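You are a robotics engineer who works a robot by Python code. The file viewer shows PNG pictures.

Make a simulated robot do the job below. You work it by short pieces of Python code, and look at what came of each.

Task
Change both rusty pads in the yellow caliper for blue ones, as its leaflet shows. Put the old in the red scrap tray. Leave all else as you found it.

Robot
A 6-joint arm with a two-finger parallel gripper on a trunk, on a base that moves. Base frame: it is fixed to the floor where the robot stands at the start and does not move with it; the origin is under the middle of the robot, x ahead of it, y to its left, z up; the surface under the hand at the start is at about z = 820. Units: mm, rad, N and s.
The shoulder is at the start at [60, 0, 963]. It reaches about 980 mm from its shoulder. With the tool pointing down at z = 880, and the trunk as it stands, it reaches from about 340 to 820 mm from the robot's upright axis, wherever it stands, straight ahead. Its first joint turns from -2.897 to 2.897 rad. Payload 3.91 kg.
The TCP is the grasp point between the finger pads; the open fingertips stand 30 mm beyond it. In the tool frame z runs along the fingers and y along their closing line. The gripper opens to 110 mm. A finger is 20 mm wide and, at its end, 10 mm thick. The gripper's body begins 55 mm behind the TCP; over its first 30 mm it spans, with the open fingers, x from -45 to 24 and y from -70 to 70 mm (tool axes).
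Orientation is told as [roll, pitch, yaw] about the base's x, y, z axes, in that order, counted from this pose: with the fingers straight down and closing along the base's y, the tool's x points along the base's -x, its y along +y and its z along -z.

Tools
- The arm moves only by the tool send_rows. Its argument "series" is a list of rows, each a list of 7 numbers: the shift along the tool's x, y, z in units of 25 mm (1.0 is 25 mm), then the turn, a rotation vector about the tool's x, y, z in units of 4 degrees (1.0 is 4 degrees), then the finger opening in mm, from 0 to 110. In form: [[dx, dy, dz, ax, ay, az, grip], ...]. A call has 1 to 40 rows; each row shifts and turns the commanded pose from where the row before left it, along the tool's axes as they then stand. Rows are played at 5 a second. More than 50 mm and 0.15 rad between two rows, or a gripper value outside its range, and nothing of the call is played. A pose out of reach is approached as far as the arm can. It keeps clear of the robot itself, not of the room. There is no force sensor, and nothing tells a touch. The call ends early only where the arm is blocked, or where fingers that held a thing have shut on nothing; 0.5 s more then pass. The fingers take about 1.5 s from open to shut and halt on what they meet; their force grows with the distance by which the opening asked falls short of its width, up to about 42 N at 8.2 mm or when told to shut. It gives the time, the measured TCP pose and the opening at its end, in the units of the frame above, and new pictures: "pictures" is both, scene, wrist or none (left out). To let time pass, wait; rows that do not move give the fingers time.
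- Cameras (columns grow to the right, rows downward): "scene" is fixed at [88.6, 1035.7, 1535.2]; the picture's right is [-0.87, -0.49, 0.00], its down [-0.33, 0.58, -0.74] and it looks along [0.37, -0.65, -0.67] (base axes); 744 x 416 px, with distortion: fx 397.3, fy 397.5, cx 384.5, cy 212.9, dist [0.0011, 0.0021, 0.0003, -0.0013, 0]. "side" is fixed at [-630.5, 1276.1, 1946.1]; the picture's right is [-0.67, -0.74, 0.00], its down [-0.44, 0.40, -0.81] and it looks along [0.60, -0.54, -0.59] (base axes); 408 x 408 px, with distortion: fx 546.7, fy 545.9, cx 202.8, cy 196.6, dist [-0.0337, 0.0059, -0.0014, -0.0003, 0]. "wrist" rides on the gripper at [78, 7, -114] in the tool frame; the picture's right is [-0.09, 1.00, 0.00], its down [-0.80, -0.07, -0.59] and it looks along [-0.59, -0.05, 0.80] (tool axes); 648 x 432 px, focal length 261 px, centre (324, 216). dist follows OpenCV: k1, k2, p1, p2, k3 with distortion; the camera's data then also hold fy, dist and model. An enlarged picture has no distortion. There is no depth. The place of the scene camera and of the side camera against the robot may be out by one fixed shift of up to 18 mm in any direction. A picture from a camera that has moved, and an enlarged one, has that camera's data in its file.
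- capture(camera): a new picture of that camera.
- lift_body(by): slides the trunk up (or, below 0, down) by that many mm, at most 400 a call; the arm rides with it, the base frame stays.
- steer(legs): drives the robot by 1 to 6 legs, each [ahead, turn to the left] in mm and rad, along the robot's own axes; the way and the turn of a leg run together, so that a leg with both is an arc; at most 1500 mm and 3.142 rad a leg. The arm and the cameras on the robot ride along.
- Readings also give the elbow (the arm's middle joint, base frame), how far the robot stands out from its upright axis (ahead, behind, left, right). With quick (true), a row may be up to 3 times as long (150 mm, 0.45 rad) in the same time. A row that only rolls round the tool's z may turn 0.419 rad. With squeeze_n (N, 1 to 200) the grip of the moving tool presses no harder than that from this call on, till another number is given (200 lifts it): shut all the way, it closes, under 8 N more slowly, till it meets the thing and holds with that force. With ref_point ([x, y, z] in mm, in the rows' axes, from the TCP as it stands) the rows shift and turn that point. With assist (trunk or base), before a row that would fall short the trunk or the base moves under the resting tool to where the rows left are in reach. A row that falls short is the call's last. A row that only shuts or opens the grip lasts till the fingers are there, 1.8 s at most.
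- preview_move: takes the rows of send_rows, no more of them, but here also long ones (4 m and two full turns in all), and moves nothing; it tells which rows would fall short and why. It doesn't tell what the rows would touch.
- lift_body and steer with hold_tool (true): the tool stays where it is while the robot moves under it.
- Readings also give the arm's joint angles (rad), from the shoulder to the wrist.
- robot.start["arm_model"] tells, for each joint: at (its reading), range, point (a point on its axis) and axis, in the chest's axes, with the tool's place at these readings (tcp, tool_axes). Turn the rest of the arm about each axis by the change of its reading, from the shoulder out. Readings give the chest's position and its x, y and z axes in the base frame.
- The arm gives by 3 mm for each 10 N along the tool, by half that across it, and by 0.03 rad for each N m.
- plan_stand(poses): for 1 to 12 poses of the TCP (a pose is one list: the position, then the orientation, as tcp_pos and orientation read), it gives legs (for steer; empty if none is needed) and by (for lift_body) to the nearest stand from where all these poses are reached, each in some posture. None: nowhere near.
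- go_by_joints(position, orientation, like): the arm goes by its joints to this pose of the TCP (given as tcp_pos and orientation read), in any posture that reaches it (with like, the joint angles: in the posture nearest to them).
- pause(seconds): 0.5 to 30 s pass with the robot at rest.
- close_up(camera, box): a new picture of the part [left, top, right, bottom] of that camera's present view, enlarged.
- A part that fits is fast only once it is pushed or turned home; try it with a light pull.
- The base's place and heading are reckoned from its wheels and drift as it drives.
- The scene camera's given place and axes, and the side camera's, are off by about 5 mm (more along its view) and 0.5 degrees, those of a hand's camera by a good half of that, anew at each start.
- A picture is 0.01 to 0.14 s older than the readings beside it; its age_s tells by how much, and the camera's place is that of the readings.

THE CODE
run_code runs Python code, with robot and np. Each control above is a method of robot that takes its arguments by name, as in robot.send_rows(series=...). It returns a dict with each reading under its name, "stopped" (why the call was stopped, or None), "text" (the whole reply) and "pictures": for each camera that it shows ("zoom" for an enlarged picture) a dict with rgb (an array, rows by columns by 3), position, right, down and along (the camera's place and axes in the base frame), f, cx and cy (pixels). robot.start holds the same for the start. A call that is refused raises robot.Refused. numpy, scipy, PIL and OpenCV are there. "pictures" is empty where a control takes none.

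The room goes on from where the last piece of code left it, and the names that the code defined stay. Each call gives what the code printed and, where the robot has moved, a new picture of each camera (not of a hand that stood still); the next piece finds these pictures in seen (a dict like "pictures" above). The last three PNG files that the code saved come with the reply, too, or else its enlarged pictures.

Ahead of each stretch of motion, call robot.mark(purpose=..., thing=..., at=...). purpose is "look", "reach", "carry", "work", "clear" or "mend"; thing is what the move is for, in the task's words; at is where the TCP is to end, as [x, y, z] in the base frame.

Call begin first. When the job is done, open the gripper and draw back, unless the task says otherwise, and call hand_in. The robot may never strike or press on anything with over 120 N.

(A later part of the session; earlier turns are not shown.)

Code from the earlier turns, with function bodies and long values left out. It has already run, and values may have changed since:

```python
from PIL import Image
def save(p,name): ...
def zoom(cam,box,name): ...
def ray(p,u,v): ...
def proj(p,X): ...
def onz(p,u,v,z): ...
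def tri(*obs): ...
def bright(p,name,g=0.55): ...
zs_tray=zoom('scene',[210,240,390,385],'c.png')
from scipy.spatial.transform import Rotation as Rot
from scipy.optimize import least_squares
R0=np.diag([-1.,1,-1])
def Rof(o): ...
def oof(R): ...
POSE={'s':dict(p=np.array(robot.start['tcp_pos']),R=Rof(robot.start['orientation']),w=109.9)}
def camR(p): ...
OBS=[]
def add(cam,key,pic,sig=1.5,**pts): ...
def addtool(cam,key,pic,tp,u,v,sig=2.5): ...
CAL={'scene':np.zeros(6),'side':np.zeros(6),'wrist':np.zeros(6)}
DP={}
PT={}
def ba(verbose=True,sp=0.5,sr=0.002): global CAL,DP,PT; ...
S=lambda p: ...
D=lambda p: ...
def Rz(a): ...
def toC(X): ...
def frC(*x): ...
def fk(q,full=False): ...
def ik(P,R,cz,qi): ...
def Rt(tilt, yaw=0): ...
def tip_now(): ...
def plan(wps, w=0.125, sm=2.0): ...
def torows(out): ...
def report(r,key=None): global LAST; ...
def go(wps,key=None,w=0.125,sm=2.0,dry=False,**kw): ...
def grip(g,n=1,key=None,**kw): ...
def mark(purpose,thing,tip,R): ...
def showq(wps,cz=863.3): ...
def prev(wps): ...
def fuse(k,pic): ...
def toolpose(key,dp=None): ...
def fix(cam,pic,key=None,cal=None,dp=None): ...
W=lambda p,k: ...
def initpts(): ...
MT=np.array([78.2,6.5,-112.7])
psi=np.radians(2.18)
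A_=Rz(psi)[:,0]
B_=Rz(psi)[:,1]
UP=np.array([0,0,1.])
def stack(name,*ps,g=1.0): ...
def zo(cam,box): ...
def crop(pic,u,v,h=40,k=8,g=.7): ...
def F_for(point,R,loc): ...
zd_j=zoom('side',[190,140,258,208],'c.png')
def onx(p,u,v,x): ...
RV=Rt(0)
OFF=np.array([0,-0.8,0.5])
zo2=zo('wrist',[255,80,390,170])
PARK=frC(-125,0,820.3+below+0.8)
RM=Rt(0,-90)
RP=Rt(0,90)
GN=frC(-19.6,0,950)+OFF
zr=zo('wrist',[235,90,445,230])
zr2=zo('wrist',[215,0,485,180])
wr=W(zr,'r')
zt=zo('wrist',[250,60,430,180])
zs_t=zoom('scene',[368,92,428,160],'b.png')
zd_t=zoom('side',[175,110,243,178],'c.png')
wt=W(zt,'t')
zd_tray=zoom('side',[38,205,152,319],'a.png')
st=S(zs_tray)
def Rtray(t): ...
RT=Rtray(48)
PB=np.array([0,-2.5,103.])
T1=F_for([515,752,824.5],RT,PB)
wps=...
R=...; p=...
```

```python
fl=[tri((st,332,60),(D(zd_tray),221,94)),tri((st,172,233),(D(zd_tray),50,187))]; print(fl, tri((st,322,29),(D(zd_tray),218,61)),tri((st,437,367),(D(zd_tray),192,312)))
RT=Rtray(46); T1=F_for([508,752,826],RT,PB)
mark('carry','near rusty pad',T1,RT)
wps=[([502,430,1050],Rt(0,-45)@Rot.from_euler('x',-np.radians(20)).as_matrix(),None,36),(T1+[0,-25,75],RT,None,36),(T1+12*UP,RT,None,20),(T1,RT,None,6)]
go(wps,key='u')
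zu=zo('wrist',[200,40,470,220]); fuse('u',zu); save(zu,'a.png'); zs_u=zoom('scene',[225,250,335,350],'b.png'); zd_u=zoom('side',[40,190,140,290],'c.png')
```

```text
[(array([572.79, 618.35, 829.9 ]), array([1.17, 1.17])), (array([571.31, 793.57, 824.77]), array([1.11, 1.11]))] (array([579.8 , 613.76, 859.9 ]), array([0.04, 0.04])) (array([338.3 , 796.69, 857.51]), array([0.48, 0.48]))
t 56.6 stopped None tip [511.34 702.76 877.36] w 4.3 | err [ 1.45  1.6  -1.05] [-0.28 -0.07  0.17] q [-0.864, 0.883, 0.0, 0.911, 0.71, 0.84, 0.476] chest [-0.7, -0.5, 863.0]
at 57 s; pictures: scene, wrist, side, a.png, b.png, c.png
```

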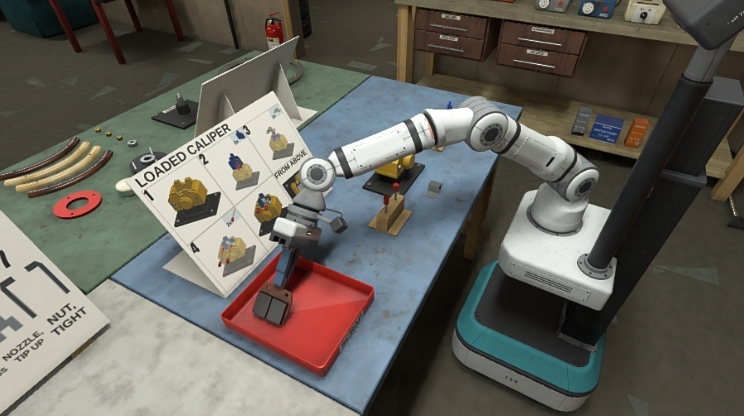

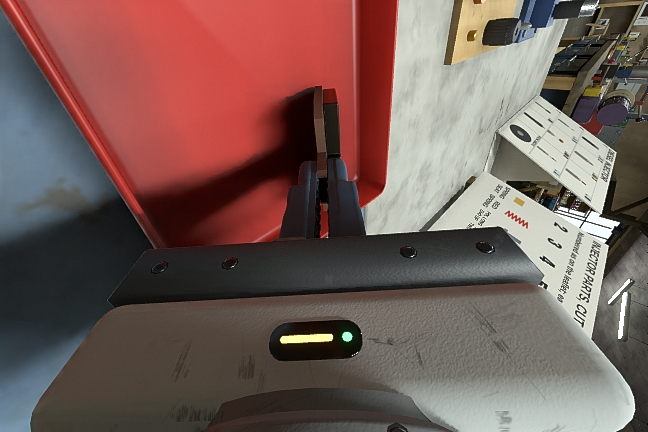

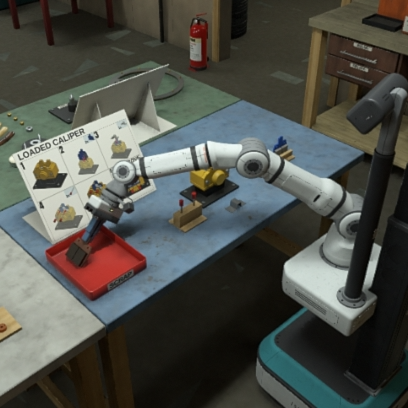

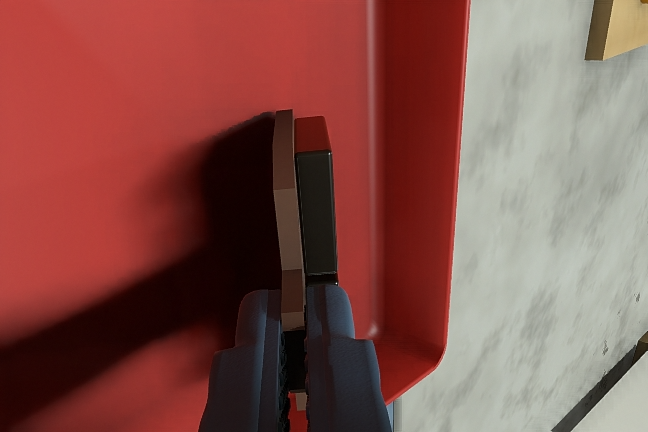

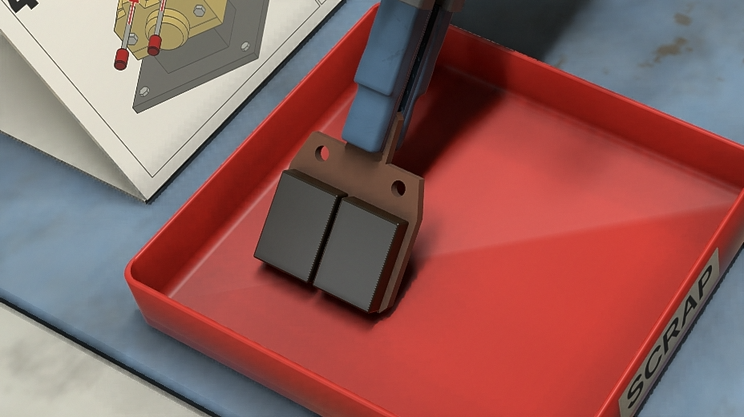

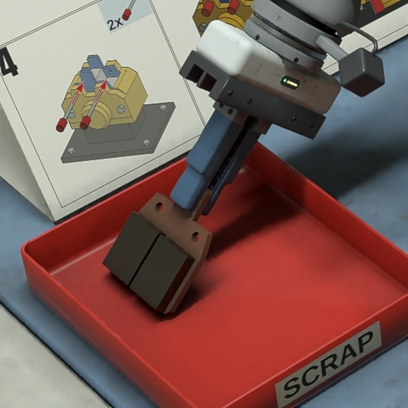

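```python
C=frC(-0.47,0.15,0)
def release_tray(T,thing):
    mark('clear',thing,T+[0,-35,40],RT)
    grip(56)
release_tray(T1,'near rusty pad')
go([(T1+[0,-20,-4],RT,56,7),(T1+[0,-38,30],RT,56,16)],sm=1.5)
zs_v=zoom('scene',[225,250,335,350],'c.png')
GF=frC(19.0,0,950)+OFF
mark('reach','far rusty pad',GF,RP)
wps=[([505,560,990],Rt(0,15)@Rot.from_euler('x',-np.radians(30)).as_matrix(),45,36),(GF+45*UP,RP,22,36),(GF,RP,22,11)]
go(wps,dry=True); go(wps,key='v',w=0.14)
zv=zo('wrist',[195,90,405,230]); fuse('v',zv); zs_v2=zoom('scene',[368,115,428,175],'b.png')
zv2=zo('wrist',[150,0,420,180]); stack('a.png',zv,zv2,g=.8)
```

```text
t 57.7 stopped None tip [511.26 702.7  877.6 ] w 56.3 | err [ 1.35  1.5  -0.85] [-0.16 -0.12  0.17] q [-0.864, 0.883, 0.0, 0.913, 0.714, 0.838, 0.471] chest [-0.7, -0.6, 863.0]
t 59.5 stopped None tip [510.2  661.71 907.7 ] w 56.2 | err [ 0.25 -1.5  -0.75] [-0.16 -0.12  0.05] q [-0.824, 0.768, 0.0, 1.047, 0.742, 0.848, 0.417] chest [-0.7, -0.6, 863.0]
21 every row is in reach
t 63.8 stopped None tip [529.77 199.93 949.7 ] w 21.7 | err [-0.21 -0.05 -0.8 ] [ 0.06  0.06 -0.05] q [-0.403, 0.271, 0.0, 1.546, 0.002, 1.326, -1.206] chest [-0.8, -0.7, 863.0]
at 64 s; pictures: scene, wrist, side, c.png, b.png, a.png
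```

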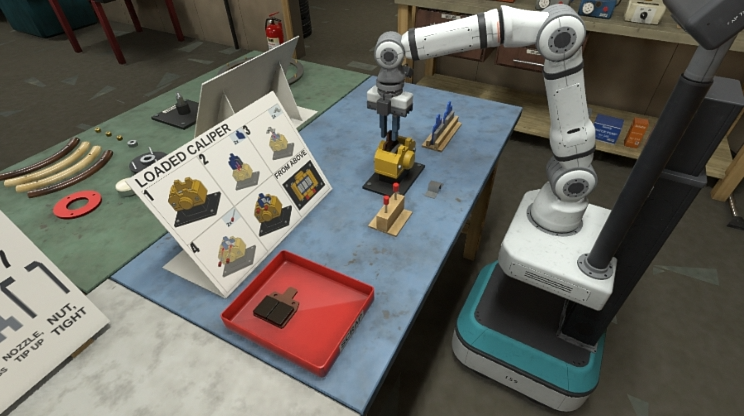

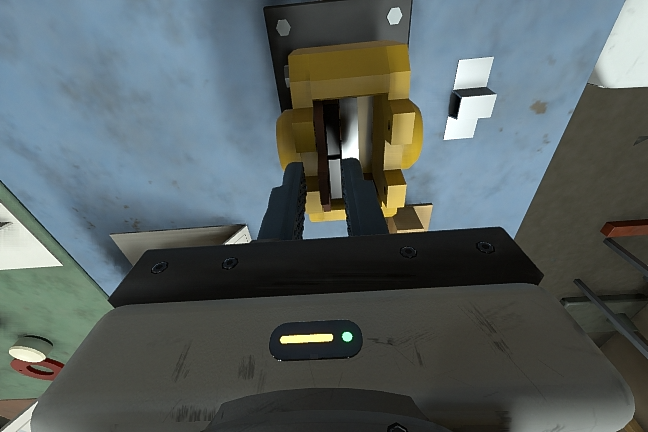

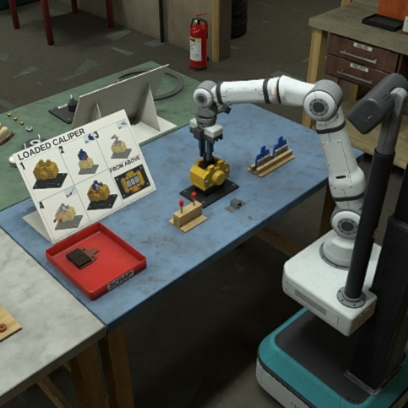

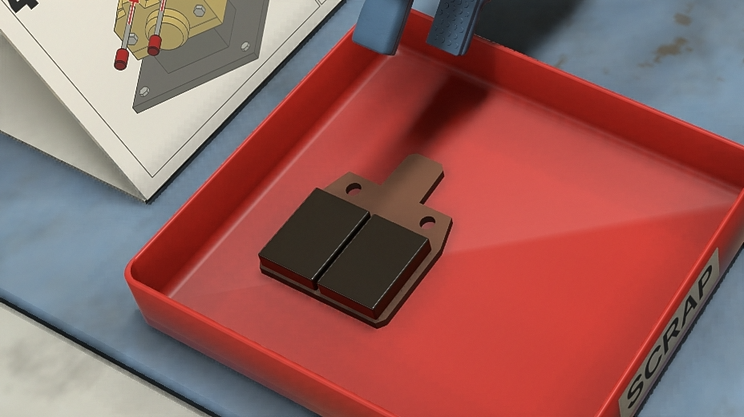

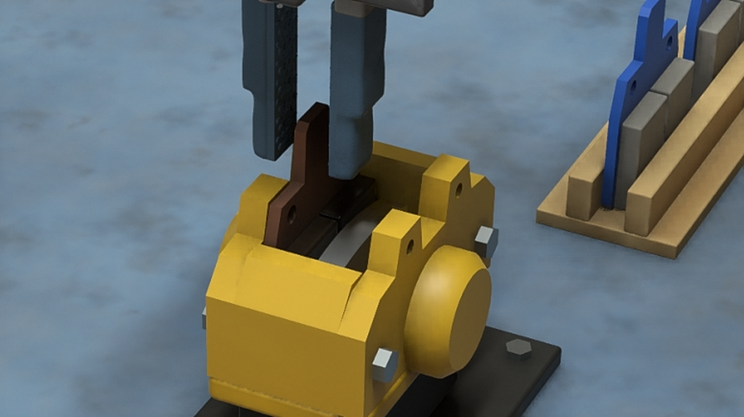

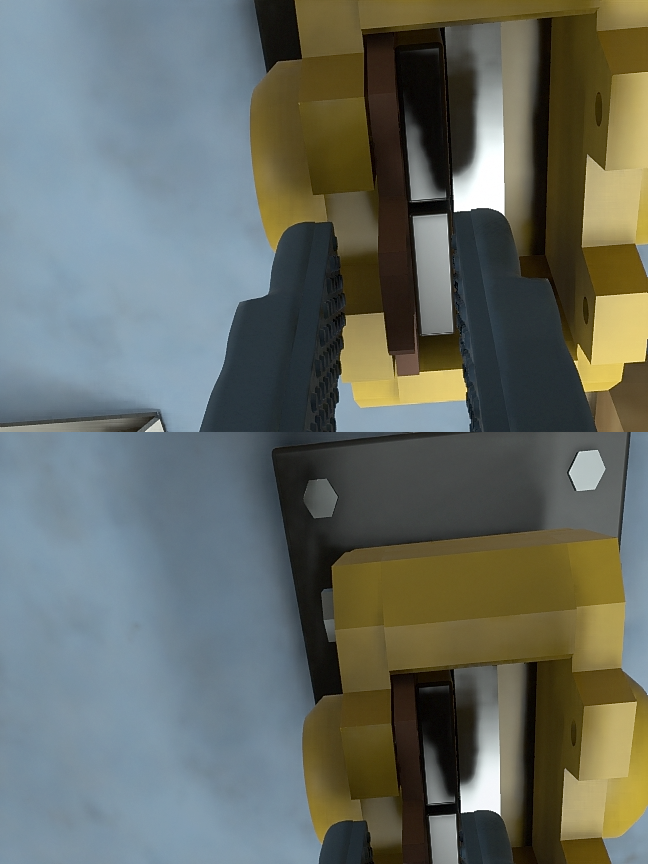

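```python
add('wrist','v',zv,f2d=(299,102),f2a=(364,96),f2b=(374,190),f2c=(313,195),e2d=(610,74),e2c=(605,170),e1d=(595,295),e1c=(591,364),e1b=(644,361))
add('wrist','v',zv2,sig=1,bpm=(320.5,65.5),bmm=(588,37.5),c2=(617,105))
grip(0)
T2=F_for([408,746,825.5],RT,PB)
mark('carry','far rusty pad',T2,RT)
go([(GF+15*UP,RP,None,6),(GF+60*UP,RP,None,12),(GF+92*UP,RP,None,20)],key='w')
zw=zo('wrist',[250,60,430,180]); fuse('w',zw); bright(zw,'a.png',.7); zs_w=zoom('scene',[368,102,428,170],'b.png'); zd_w=zoom('side',[172,118,240,186],'c.png')
```

```text
t 64.6 stopped None tip [529.77 200.13 949.5 ] w 4.6 | err [-0.21  0.15 -1.  ] [ 0.06  0.06 -0.05] q [-0.403, 0.271, 0.0, 1.546, 0.002, 1.326, -1.204] chest [-0.8, -0.7, 863.0]
t 67.0 stopped None tip [ 530.77  200.83 1042.9 ] w 4.6 | err [0.79 0.85 0.4 ] [ 0.06  0.06 -0.05] q [-0.403, 0.267, 0.0, 1.302, 0.002, 1.574, -1.204] chest [-0.7, -0.7, 863.0]
at 67 s; pictures: scene, wrist, side, a.png, b.png, c.png
```

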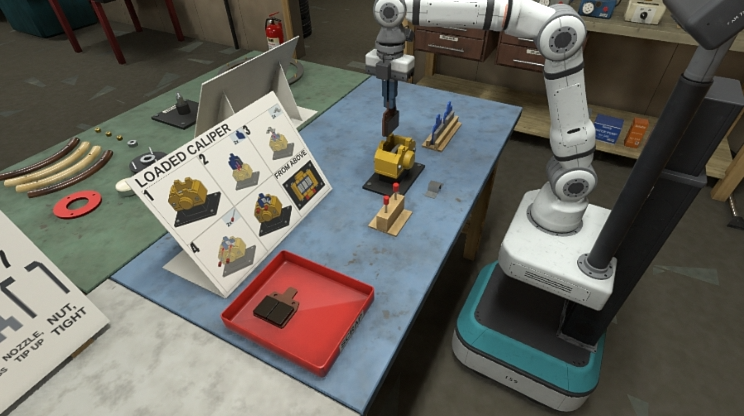

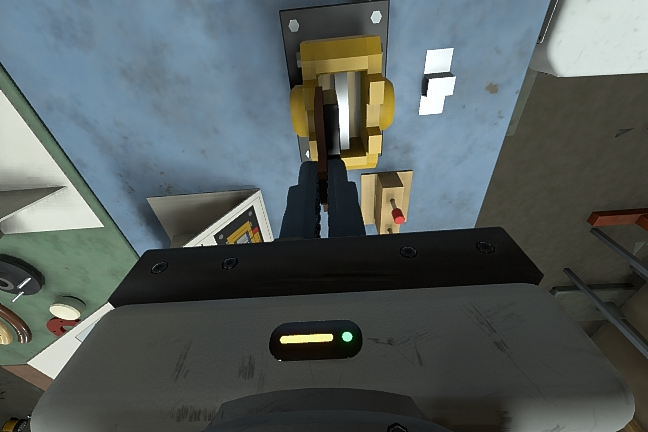

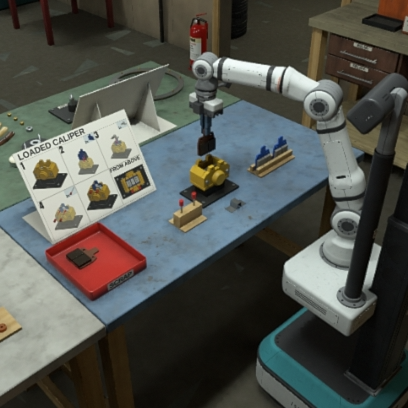

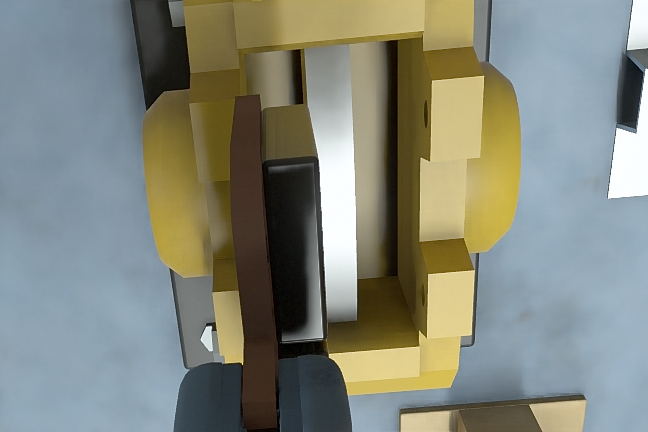

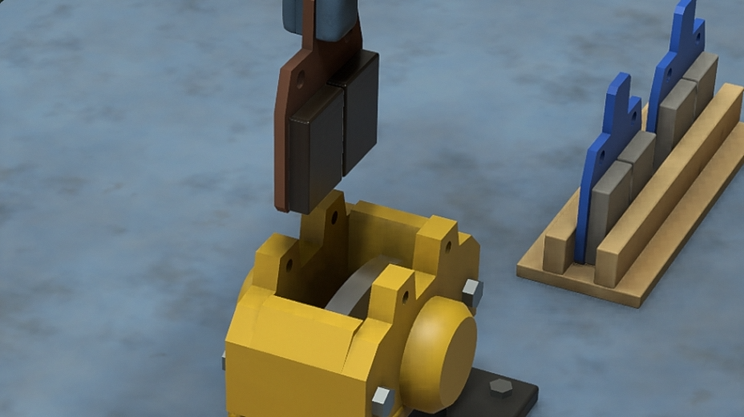

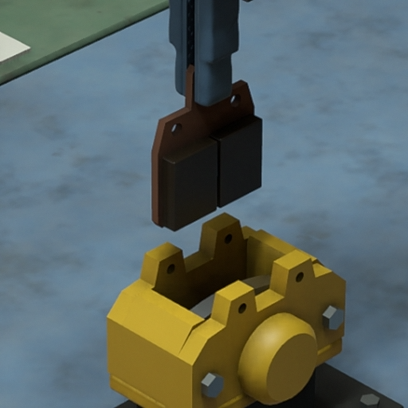

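```python
add('wrist','w',zw,e2d=(433,81),e2a=(484,76),e2b=(479,157),e2c=(430,161),e1d=(430,273),e1a=(475,270),e1b=(471,335),e1c=(428,338),f2d=(190,102),f1d=(213,291))
ba(False)
PA=(PT['hA1']+PT['hA2'])/2+2.5*A_; PBn=(PT['hB1']+PT['hB2'])/2+2.5*A_; print(PA,PBn,toC(PA),toC(PBn))
wps=[([485,420,1048],Rt(0,45)@Rot.from_euler('x',-np.radians(20)).as_matrix(),None,36),(T2+[0,-25,75],RT,None,36),(T2+12*UP,RT,None,20),(T2,RT,None,6)]
go(wps,dry=True); go(wps)
release_tray(T2,'far rusty pad')
go([(T2+[0,-20,-4],RT,56,7),(T2+[0,-38,30],RT,56,16)],sm=1.5)
zs_x=zoom('scene',[215,245,385,380],'c.png')
GA=PA+13.2*UP+OFF
mark('reach','first blue pad',GA,RP)
wps=[([425,520,1000],Rt(0,15)@Rot.from_euler('x',-np.radians(30)).as_matrix(),45,38),([465,100,990],RP,22,38),(GA+45*UP,RP,22,34),(GA,RP,22,11)]
go(wps,dry=True); go(wps,key='x',w=0.14)
zx=zo('wrist',[235,70,415,230]); fuse('x',zx); zs_x2=zoom('scene',[410,92,470,155],'b.png'); bright(zx,'a.png',.8)
```

```text
[485.21 -41.28 884.98] [ 488.7  -141.17  885.15] [ -34.97 -240.15  884.98] [ -35.29 -340.11  885.15]
22 every row is in reach
t 71.9 stopped None tip [409.52 695.54 876.13] w 4.6 | err [-0.35  0.4  -1.75] [-0.34 -0.01  0.17] q [-0.976, 0.681, 0.0, 1.29, 0.791, 0.637, 0.414] chest [-0.8, -0.5, 863.0]
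t 73.1 stopped None tip [410.46 695.67 876.26] w 55.6 | err [ 0.55  0.4  -1.75] [ 0.    0.11 -0.06] q [-0.976, 0.679, 0.0, 1.295, 0.801, 0.635, 0.407] chest [-0.8, -0.6, 863.0]
t 74.9 stopped None tip [410.26 656.87 907.16] w 55.6 | err [ 0.35 -0.4  -0.85] [ 0.    0.11 -0.06] q [-0.941, 0.574, 0.0, 1.393, 0.81, 0.663, 0.38] chest [-0.8, -0.7, 863.0]
27 every row is in reach
t 80.4 stopped None tip [484.17 -40.97 898.4 ] w 21.8 | err [-1.01  1.08 -0.28] [ 0.06  0.06 -0.16] q [0.099, 0.096, 0.0, 1.918, -0.002, 1.127, -1.703] chest [-0.8, -0.7, 863.0]
at 80 s; pictures: scene, wrist, side, c.png, b.png, a.png
```

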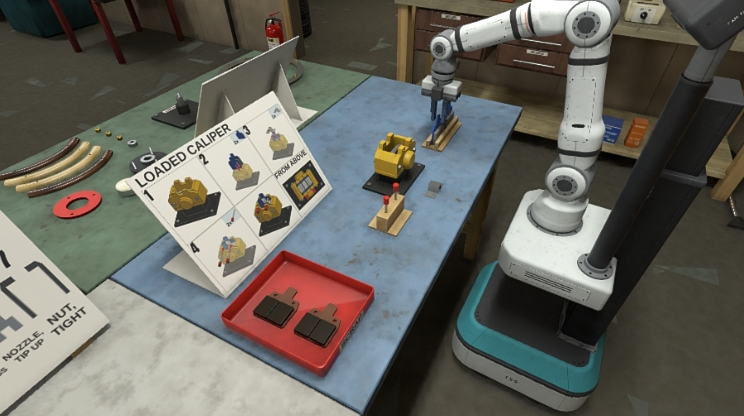

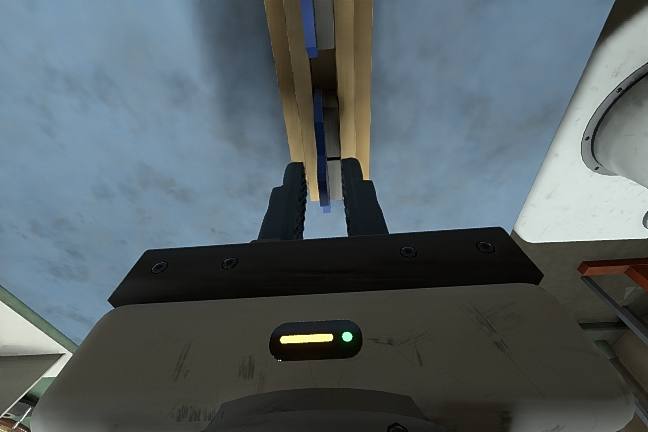

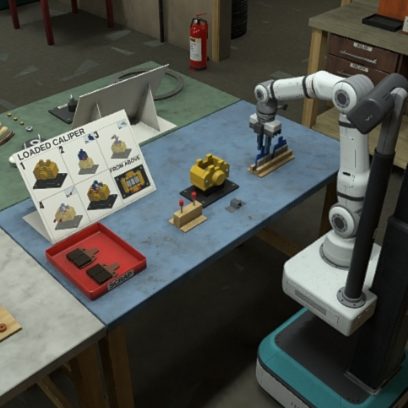

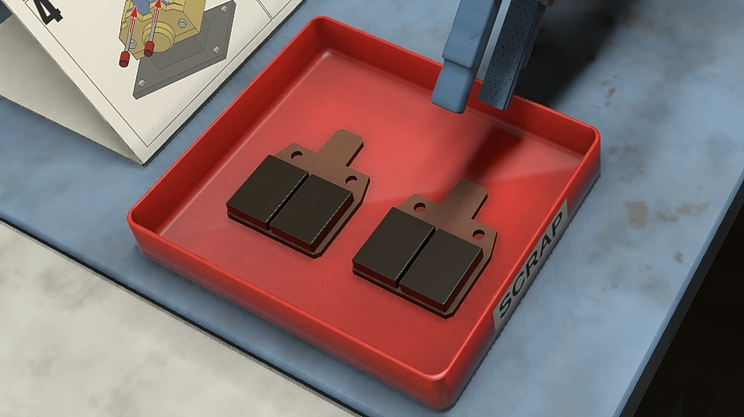

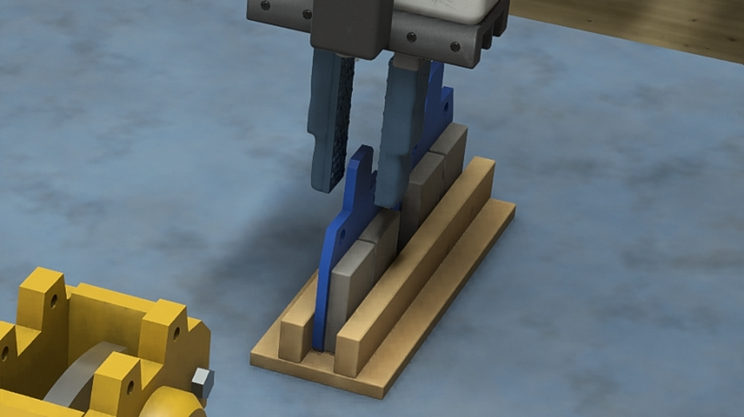

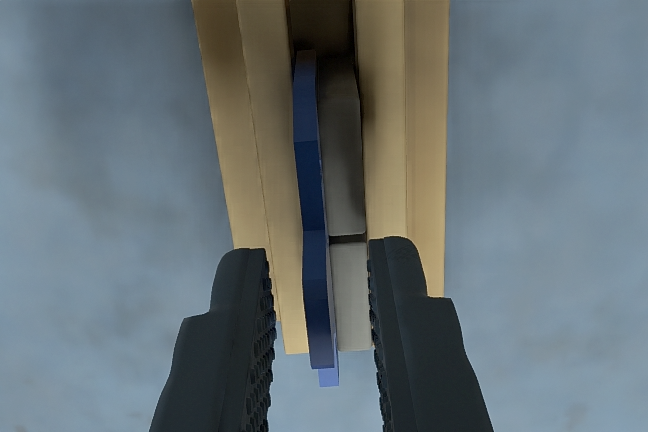

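```python
grip(0)
mark('carry','first blue pad',frC(19.3,0,951),RP)
S1=frC(19.0,0,1024)+OFF
wps=[(GA+30*UP,RP,None,9),(frC(-15,-135,1028),RP,None,32),(S1+14*UP,RP,None,28),(S1,RP,None,8)]
go(wps,dry=True); go(wps,key='y')
zy=zo('wrist',[260,70,410,170]); fuse('y',zy); bright(zy,'a.png',.7); zs_y=zoom('scene',[362,108,422,168],'b.png'); zd_y=zoom('side',[172,118,240,186],'c.png')
```

```text
t 81.2 stopped None tip [484.43 -41.03 898.1 ] w 4.5 | err [-0.81  1.08 -0.58] [-0.06 -0.06 -0.16] q [0.099, 0.098, 0.0, 1.918, -0.002, 1.127, -1.703] chest [-0.8, -0.7, 863.0]
17 every row is in reach
t 84.9 stopped None tip [ 529.67  199.77 1023.5 ] w 4.4 | err [-0.31 -0.15 -1.  ] [-0.06  0.06 -0.16] q [-0.403, 0.26, 0.0, 1.36, 0.0, 1.524, -1.203] chest [-0.6, -0.6, 863.0]
at 85 s; pictures: scene, wrist, side, a.png, b.png, c.png
```

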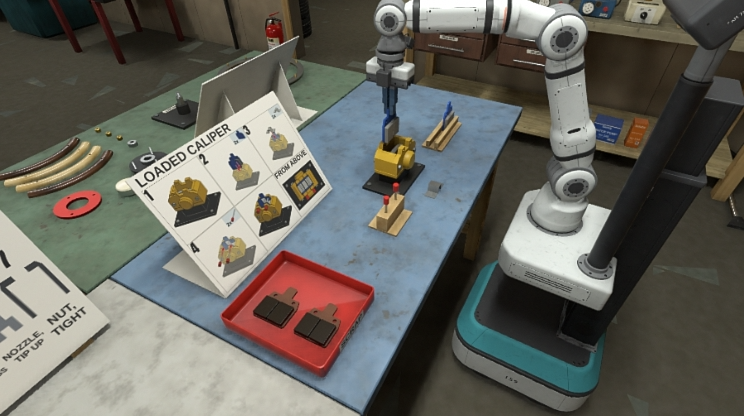

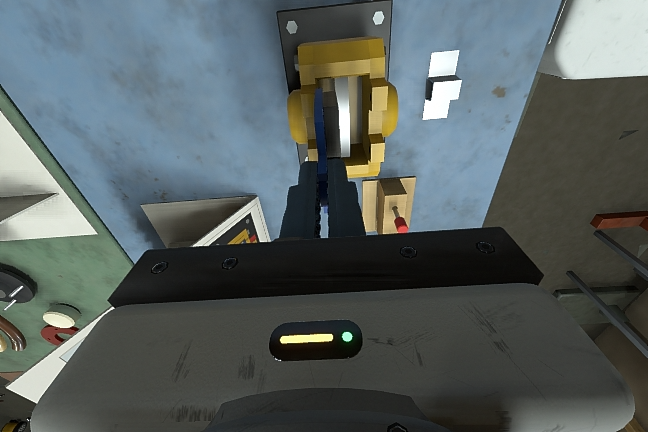

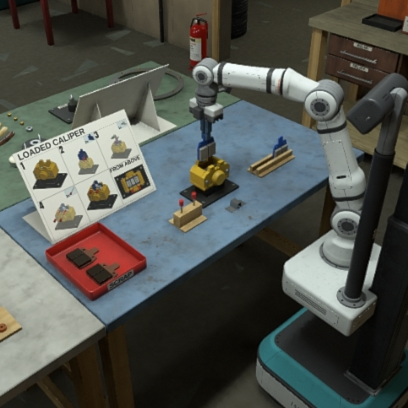

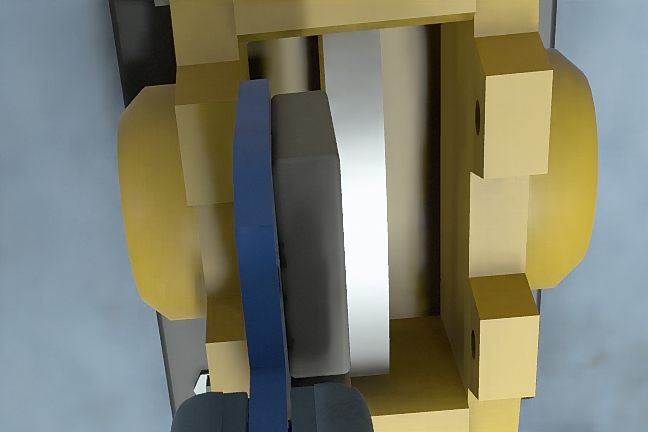

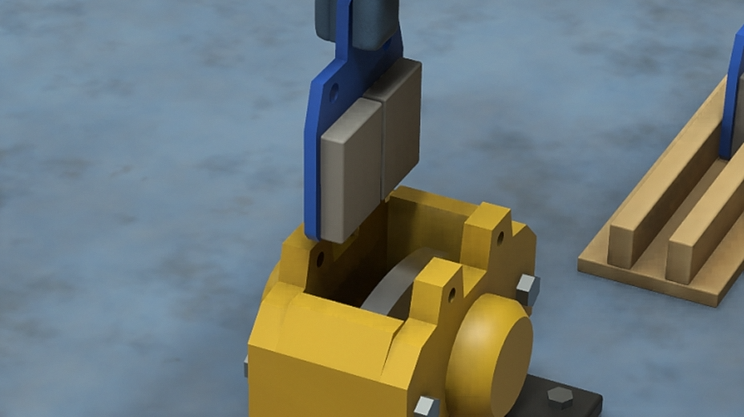

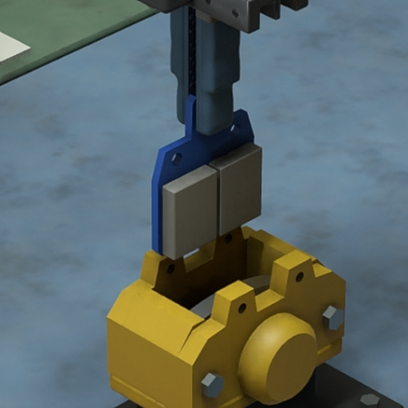

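```python
add('wrist','y',zy,e2d=(486,74),e2a=(553,69),e2b=(547,173),e2c=(484,178),e1d=(481,319),e1a=(540,315),e1b=(534,396),e1c=(479,400),f2d=(176,105),f2c=(187,206),f1d=(206,342))
ba(False); wy=W(zy,'y'); p,R=toolpose('y')
print('F',toC(p+30*R[:,2]),np.degrees(Rot.from_matrix(R@RP.T).as_rotvec()),'cmd',toC(tip_now()))
for n in ['e1c','e1d','e2c','e2d','f1a','f1b','f2a','f2b']: print(n,toC(PT[n]))
zb_=p[2]-103
for n,uv,h in [('back low',(239,80),3.5),('front low',(269,79),3.5),('lining low',(325,91),3),('lining top',(338.5,154),46),('lining top mid',(351,372),46),('sh back',(238,227),67.4),('sh front',(276,226),67.4)]:
    print(n,toC(onz(wy,*uv,zb_+h)))
for n,o in [('hole+',[(S(zs_y),334,92),(D(zd_y),176.5,156.5)]),('hole-',[(S(zs_y),383,51),(D(zd_y),235,127.5)]),('lin top -',[(S(zs_y),422,61),(D(zd_y),262,148),(wy,338.5,154)]),('lin low -',[(S(zs_y),419,165),(D(zd_y),262,215),(wy,325,91)])]:
    X,r=tri(*o); print(n,toC(X),R.T@(X-p),r)
wv=W(zv,'v')
for z in (912,916,920,924): print(z,'rotor',toC(onz(wy,388,220,z)),toC(onz(wv,505,200,z)),toC(onz(W(zr,'r'),326,200,z)),toC(onz(W(zr,'r'),381,190,z)))
ww=W(zw,'w'); pw,Rw=toolpose('w'); print('old',[toC(onz(ww,*uv,pw[2]-102.5+h)) for uv,h in [((235,97),3.5),((259,95),3.5),((318,156),46)]])
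for z in (895,905): print(toC(onz(wy,324,35,z)),toC(onz(wy,380,29,z)),toC(onz(wy,389,373,z)))
Image.fromarray(np.hstack([crop(zy,290,110,70,5),crop(zs_y,370,250,70,5)])).save('c.png')
```

```text
F [  18.86   -0.72 1024.6 ] [-0.01  0.05 -0.19] cmd [  18.97   -0.8  1024.5 ]
e1c [-22.41  31.76 945.79]
e1d [-22.45  13.81 945.69]
e2c [-22.45 -14.23 945.83]
e2d [-22.43 -32.12 945.83]
f1a [ 22.38  13.76 945.72]
f1b [ 22.16  31.82 945.85]
f2a [ 22.47 -32.06 945.78]
f2b [ 22.35 -13.93 945.8 ]
back low [ 21.8  -36.92 955.1 ]
front low [ 16.59 -36.62 955.1 ]
lining low [  7.   -33.76 954.6 ]
lining top [  6.72 -33.72 997.6 ]
lining top mid [  6.5   -0.02 997.6 ]
sh back [  21.12  -31.08 1019.  ]
sh front [  16.13  -30.77 1019.  ]
hole+ [  16.41   24.12 1012.82] [-24.84   2.53  41.79] [0.57 0.57]
hole- [  20.69  -26.16 1006.87] [25.43 -1.92 47.73] [2.49 2.49]
lin top - [  6.87 -34.04 999.2 ] [33.35 11.86 55.42] [0.2  0.2  0.12]
lin low - [  6.74 -33.95 954.11] [ 33.26  11.95 100.51] [0.68 0.82 0.37]
912 rotor [ -6.6   2.4 912. ] [ -6.87   5.4  912.  ] [ -6.25  -4.89 912.  ] [  7.03  -3.46 912.  ]
916 rotor [ -6.3    1.18 916.  ] [ -6.44   3.62 916.  ] [ -6.39  -3.15 916.  ] [  6.6   -1.75 916.  ]
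920 rotor [ -6.    -0.04 920.  ] [ -6.     1.84 920.  ] [ -6.53  -1.41 920.  ] [  6.18  -0.04 920.  ]
924 rotor [ -5.7   -1.26 924.  ] [ -5.57   0.06 924.  ] [ -6.66   0.33 924.  ] [  5.75   1.66 924.  ]
old [array([ 22.5 , -37.55, 974.21]), array([ 17.51, -37.5 , 974.21]), array([   7.49,  -34.79, 1016.71])]
[  4.93 -33.21 895.  ] [ -7.27 -33.32 895.  ] [ -7.06  46.58 895.  ]
[  5.22 -34.78 905.  ] [ -6.54 -34.88 905.  ] [ -6.34  42.11 905.  ]
at 85 s; pictures: c.png
```

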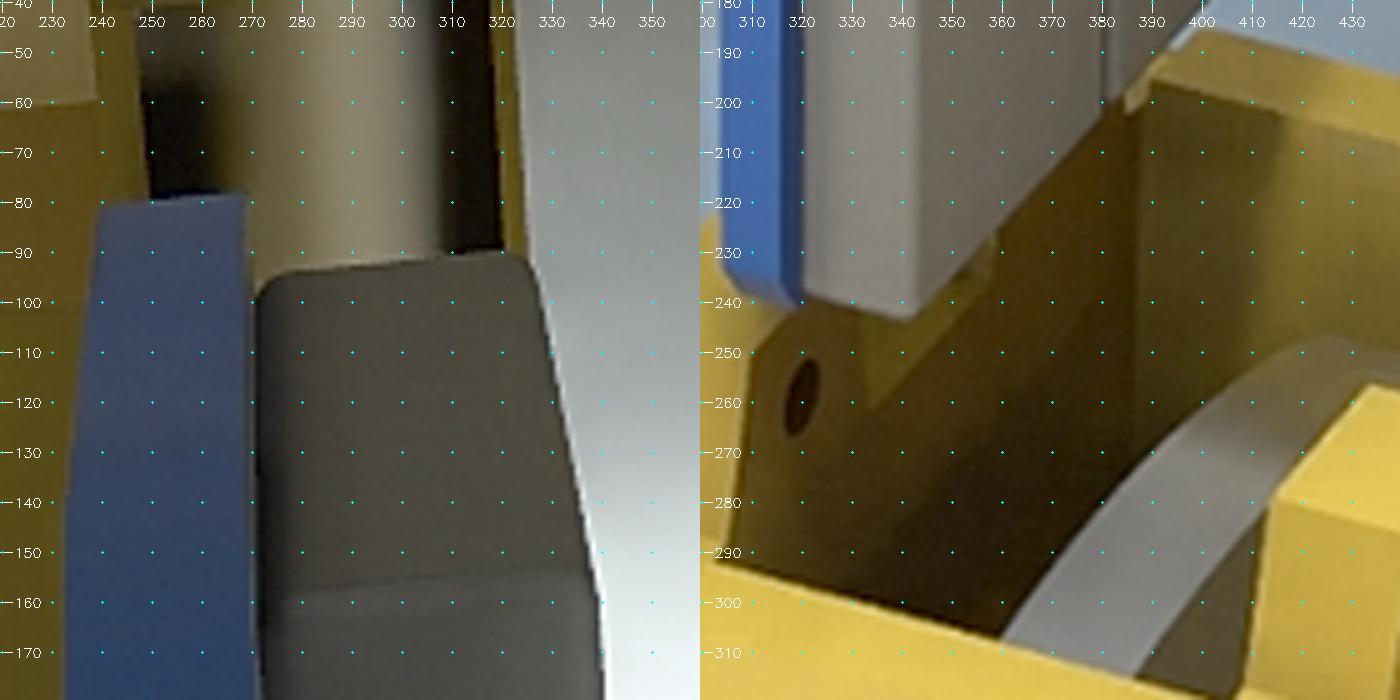

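```python
c0=toC(tip_now()); x0,y0=c0[0],c0[1]-1.1
go([(frC(x0-0.6,y0,1021),RP,None,4),(frC(x0-0.6,y0,1013),RP,None,5),(frC(x0+0.15,y0,998),RP,None,7),(frC(x0+0.15,y0,982),RP,None,5)],key='z',sm=1.5)
zz=zo('wrist',[260,70,410,170]); fuse('z',zz); bright(zz,'a.png',.7); zs_z=zoom('scene',[362,108,422,168],'b.png')
```

```text
t 87.3 stopped None tip [530.43 198.93 983.3 ] w 4.4 | err [0.2  0.04 1.3 ] [ 0.06 -0.06 -0.16] q [-0.401, 0.26, 0.0, 1.477, 0.0, 1.407, -1.204] chest [-0.6, -0.6, 863.0]
at 87 s; pictures: scene, wrist, side, a.png, b.png
```

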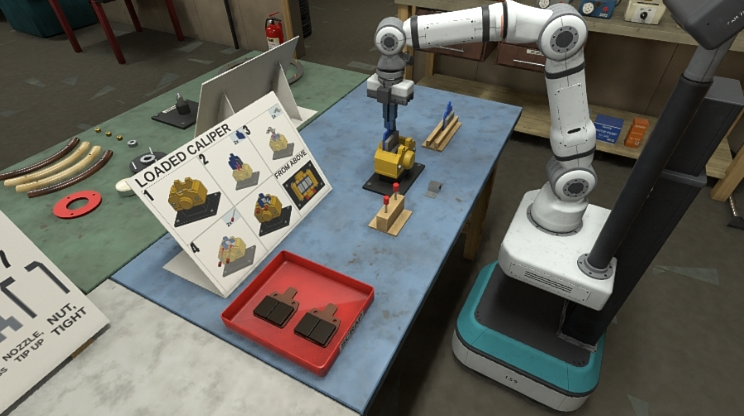

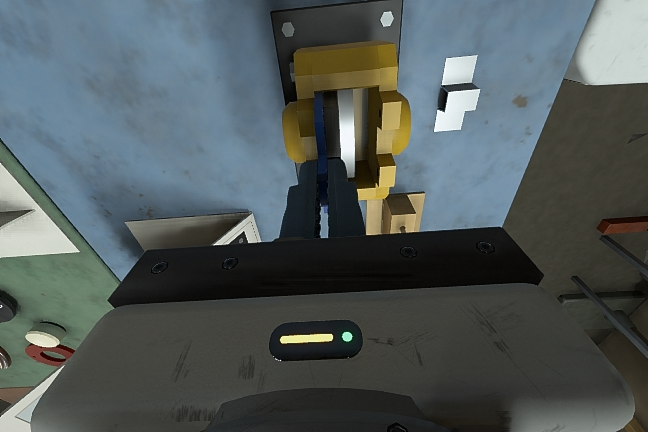

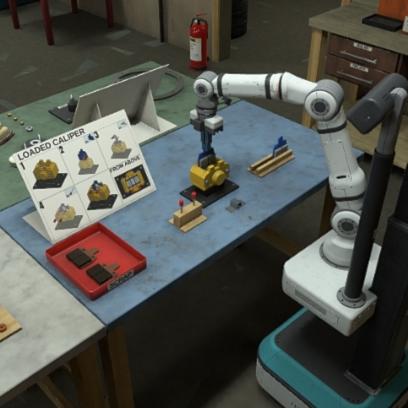

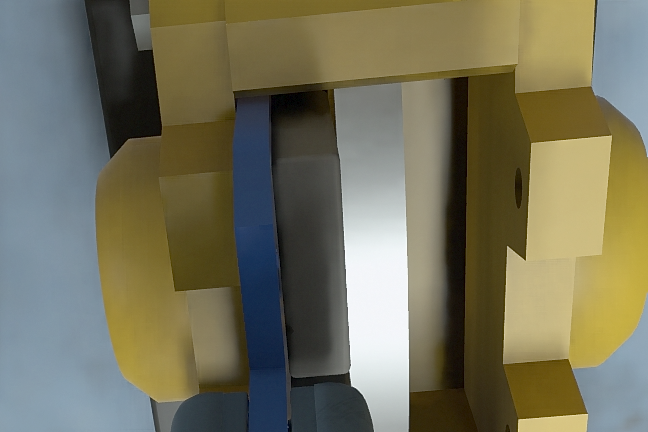

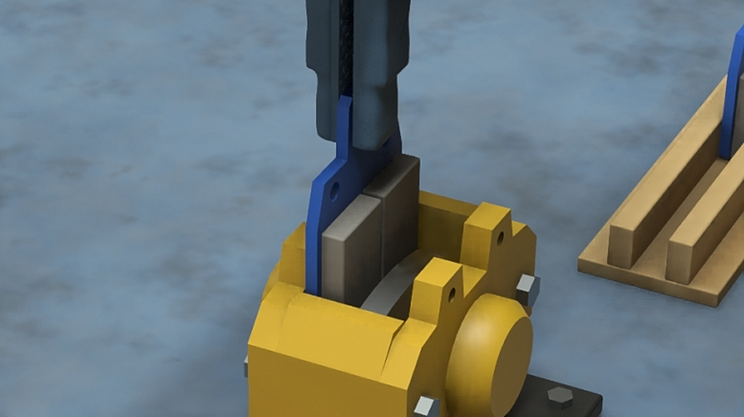

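```python
def locate(key,sp=0.7,sr=0.002):
    use=[o for o in OBS if o[1]==key and o[0]=='wrist' and isinstance(o[3],str) and o[3] in PT]
    def res(d):
        r=[]
        for cam,k,pic,n,u,v,s in use: r+=list((proj(fix(cam,pic,k,None,{key:d}),PT[n])-[u,v])/s)
        return np.r_[r,d[:3]/sp,d[3:]/sr]
    s=least_squares(res,np.zeros(6),x_scale=[1,1,1,.002,.002,.002]); DP[key]=s.x
    p,R=toolpose(key); print(key,'F',toC(p+30*R[:,2]),'cmd',toC(POSE[key]['cp']+30*POSE[key]['cR'][:,2]),'rot',np.degrees(Rot.from_matrix(R@POSE[key]['cR'].T).as_rotvec()),'rms',round(np.sqrt(np.mean(s.fun[:-6]**2)),2))
add('wrist','z',zz,e2d=(531,142),e2a=(611,135),e2b=(602,254),e2c=(526,260),f2d=(160,178),f2c=(175,292),e1d=(517,419),e1a=(587,414)); locate('z')
p,R=toolpose('z'); sh=toC(onz(W(zz,'z'),257,226.5,p[2]-102.6+67.4)); print(sh)
dy=np.clip(-32.1-sh[1],-1,1)
go([(frC(x0+0.15,y0+dy,958),RP,None,8),(frC(x0+0.15,y0+dy,950.6),RP,None,3.5)],key='A',sm=1.5)
zA=zo('wrist',[270,80,420,180]); fuse('A',zA); bright(zA,'a.png',.6); zs_A=zoom('scene',[365,120,425,180],'b.png'); zd_A=zoom('side',[175,135,243,203],'c.png')
```

```text
z F [ 19.14  -2.36 982.24] cmd [ 19.12  -1.9  982.  ] rot [-0.   -0.01 -0.19] rms 0.48
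[ 18.89 -32.69 977.04]
t 89.1 stopped None tip [530.23 200.53 949.9 ] w 4.4 | err [ 0.02  1.05 -0.7 ] [ 0.06 -0.06 -0.16] q [-0.401, 0.269, 0.0, 1.55, 0.0, 1.323, -1.204] chest [-0.7, -0.7, 863.0]
at 89 s; pictures: scene, wrist, side, a.png, b.png, c.png
```

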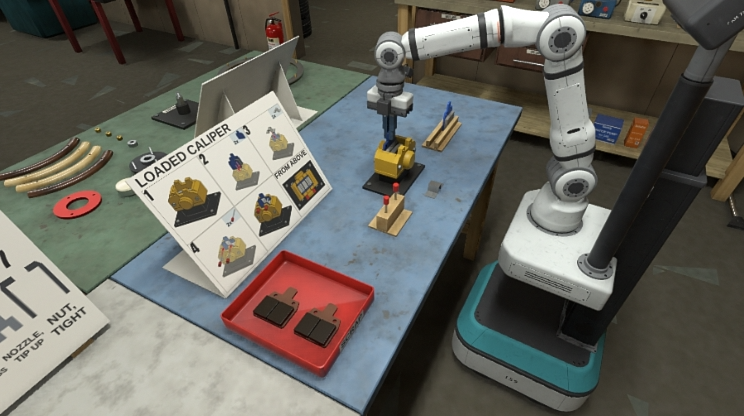

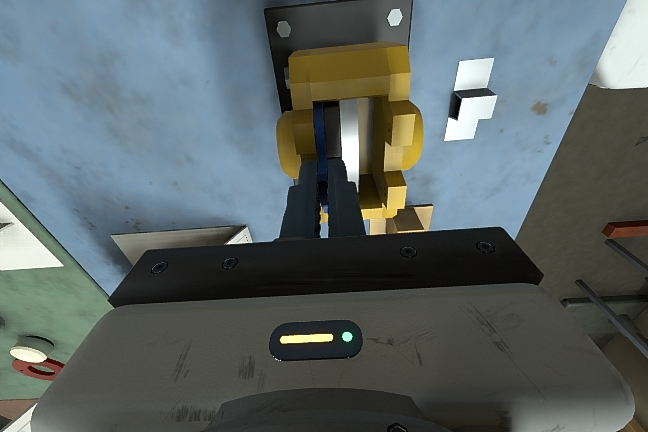

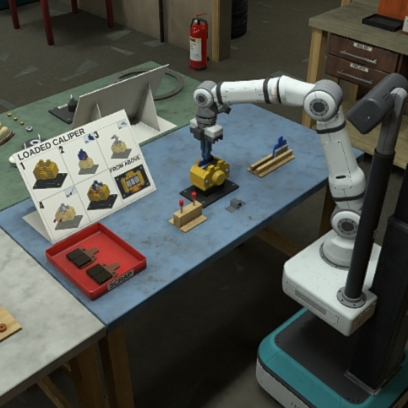

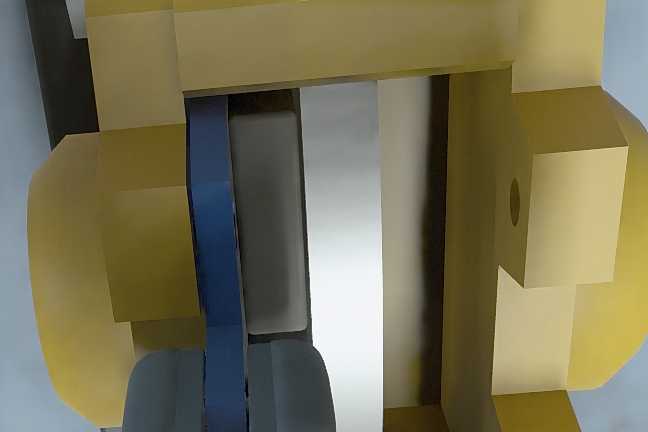

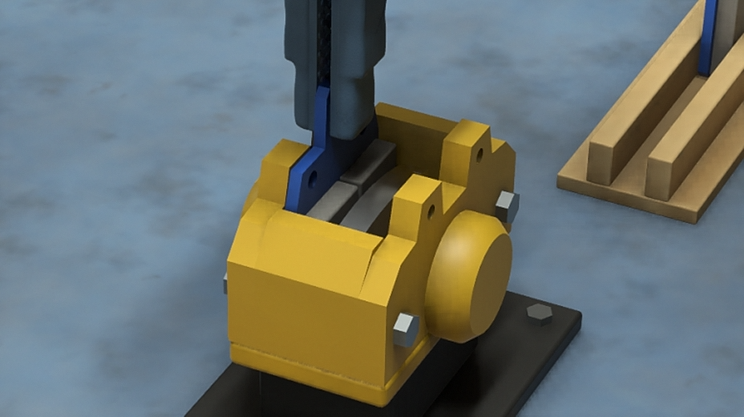

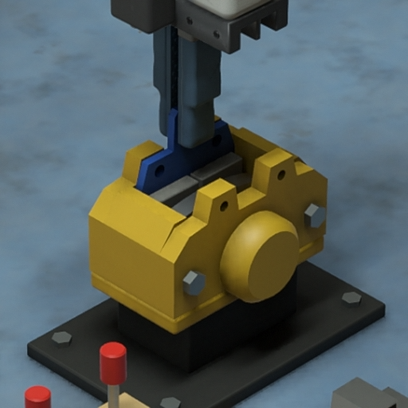

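```python
add('wrist','A',zA,e2d=(533,155),e2a=(628,147),e2b=(612,280),e2c=(524,288),f2d=(95,193),f2a=(187,186),f2b=(200,315),f2c=(114,322)); locate('A')
wA=W(zA,'A'); print(toC(onz(wA,192,181.5,945.4)),toC(onz(wA,232,179,945.4)),toC(onz(wA,224,325.5,945.4)))
print(tri((S(zs_A),313,179),(D(zd_A),159.5,170.5)),toC(onx(S(zs_A),313,179,16.6)),toC(onx(D(zd_A),159.5,170.5,16.6)),toC(onx(D(zd_j),69.5,140.5,16.6)))
Image.fromarray(np.hstack([crop(zA,200,185,50,6),crop(zd_A,165,165,30,10)])).save('c.png')
```

```text
A F [ 19.    -1.42 950.26] cmd [ 19.12  -1.31 950.6 ] rot [ 0.03 -0.03 -0.13] rms 0.61
[ 21.59 -32.32 945.4 ] [ 16.36 -32.19 945.4 ] [ 19.23 -12.07 945.4 ]
(array([526.39, 223.95, 937.21]), array([0.05, 0.05])) [ 16.6   22.65 936.8 ] [ 16.6   22.99 936.84] [ 16.6   23.15 936.98]
at 89 s; pictures: c.png
```

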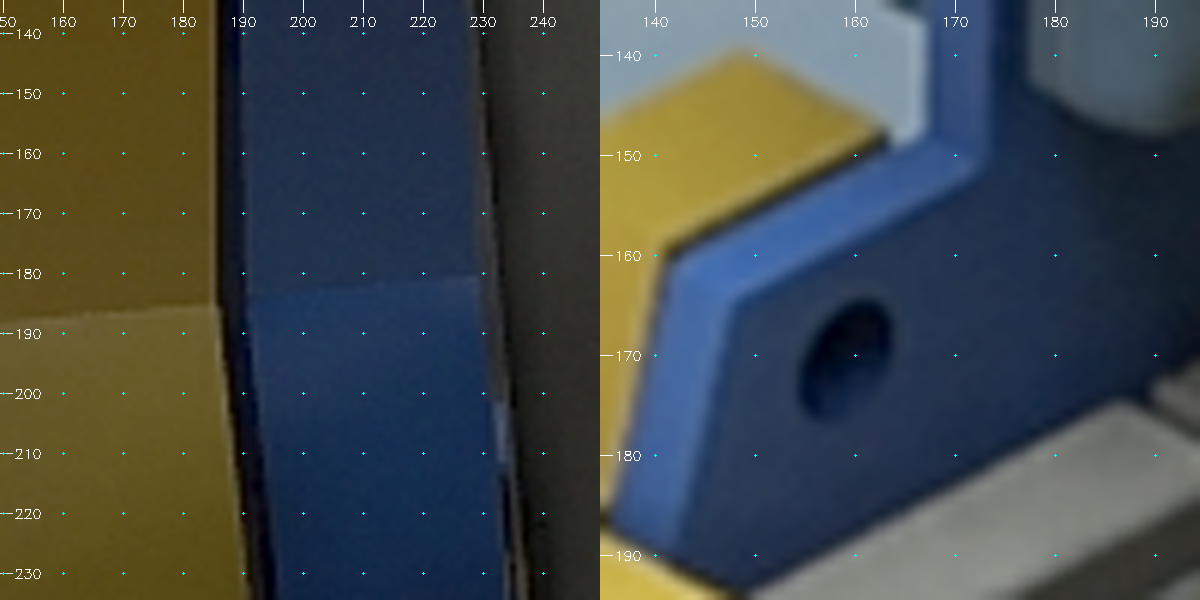

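```python
go([(tip_now()+0.7*A_+0.1*B_,RP,None,3)],sm=0.5)
mark('clear','first blue pad',tip_now()+35*UP,RP)
grip(22,key='B'); zB=zo('wrist',[270,80,420,180]); fuse('B',zB)
GB=PBn+13.2*UP+OFF+0.8*B_
mark('reach','second blue pad',GB,RP)
wps=[(tip_now()+34*UP,RP,22,12),(frC(5,-90,990),RP,22,30),(GB+48*UP,RP,22,36),(GB,RP,22,11)]
go(wps,key='C')
zC=zo('wrist',[235,70,415,230]); fuse('C',zC); zs_C=zoom('scene',[415,82,475,145],'b.png'); stack('a.png',zB,zC,g=.7); zs_C2=zoom('scene',[365,120,425,180],'c.png')
```

```text
t 89.6 stopped None tip [531.77 200.07 949.8 ] w 4.4 | err [ 0.92  0.52 -0.8 ] [-0.06  0.06 -0.16] q [-0.401, 0.272, 0.0, 1.545, 0.0, 1.326, -1.203] chest [-0.8, -0.7, 863.0]
t 90.1 stopped None tip [532.07 200.18 950.1 ] w 22.3 | err [ 1.22  0.72 -0.5 ] [-0.23  0.05  0.07] q [-0.401, 0.272, 0.0, 1.543, 0.0, 1.328, -1.206] chest [-0.8, -0.7, 863.0]
t 94.5 stopped None tip [ 488.21 -141.02  897.3 ] w 22.3 | err [-0.37  0.27 -1.55] [-0.24  0.16  0.07] q [0.318, 0.154, 0.0, 1.847, -0.002, 1.143, -1.925] chest [-0.8, -0.7, 863.0]
at 95 s; pictures: scene, wrist, side, b.png, a.png, c.png
```

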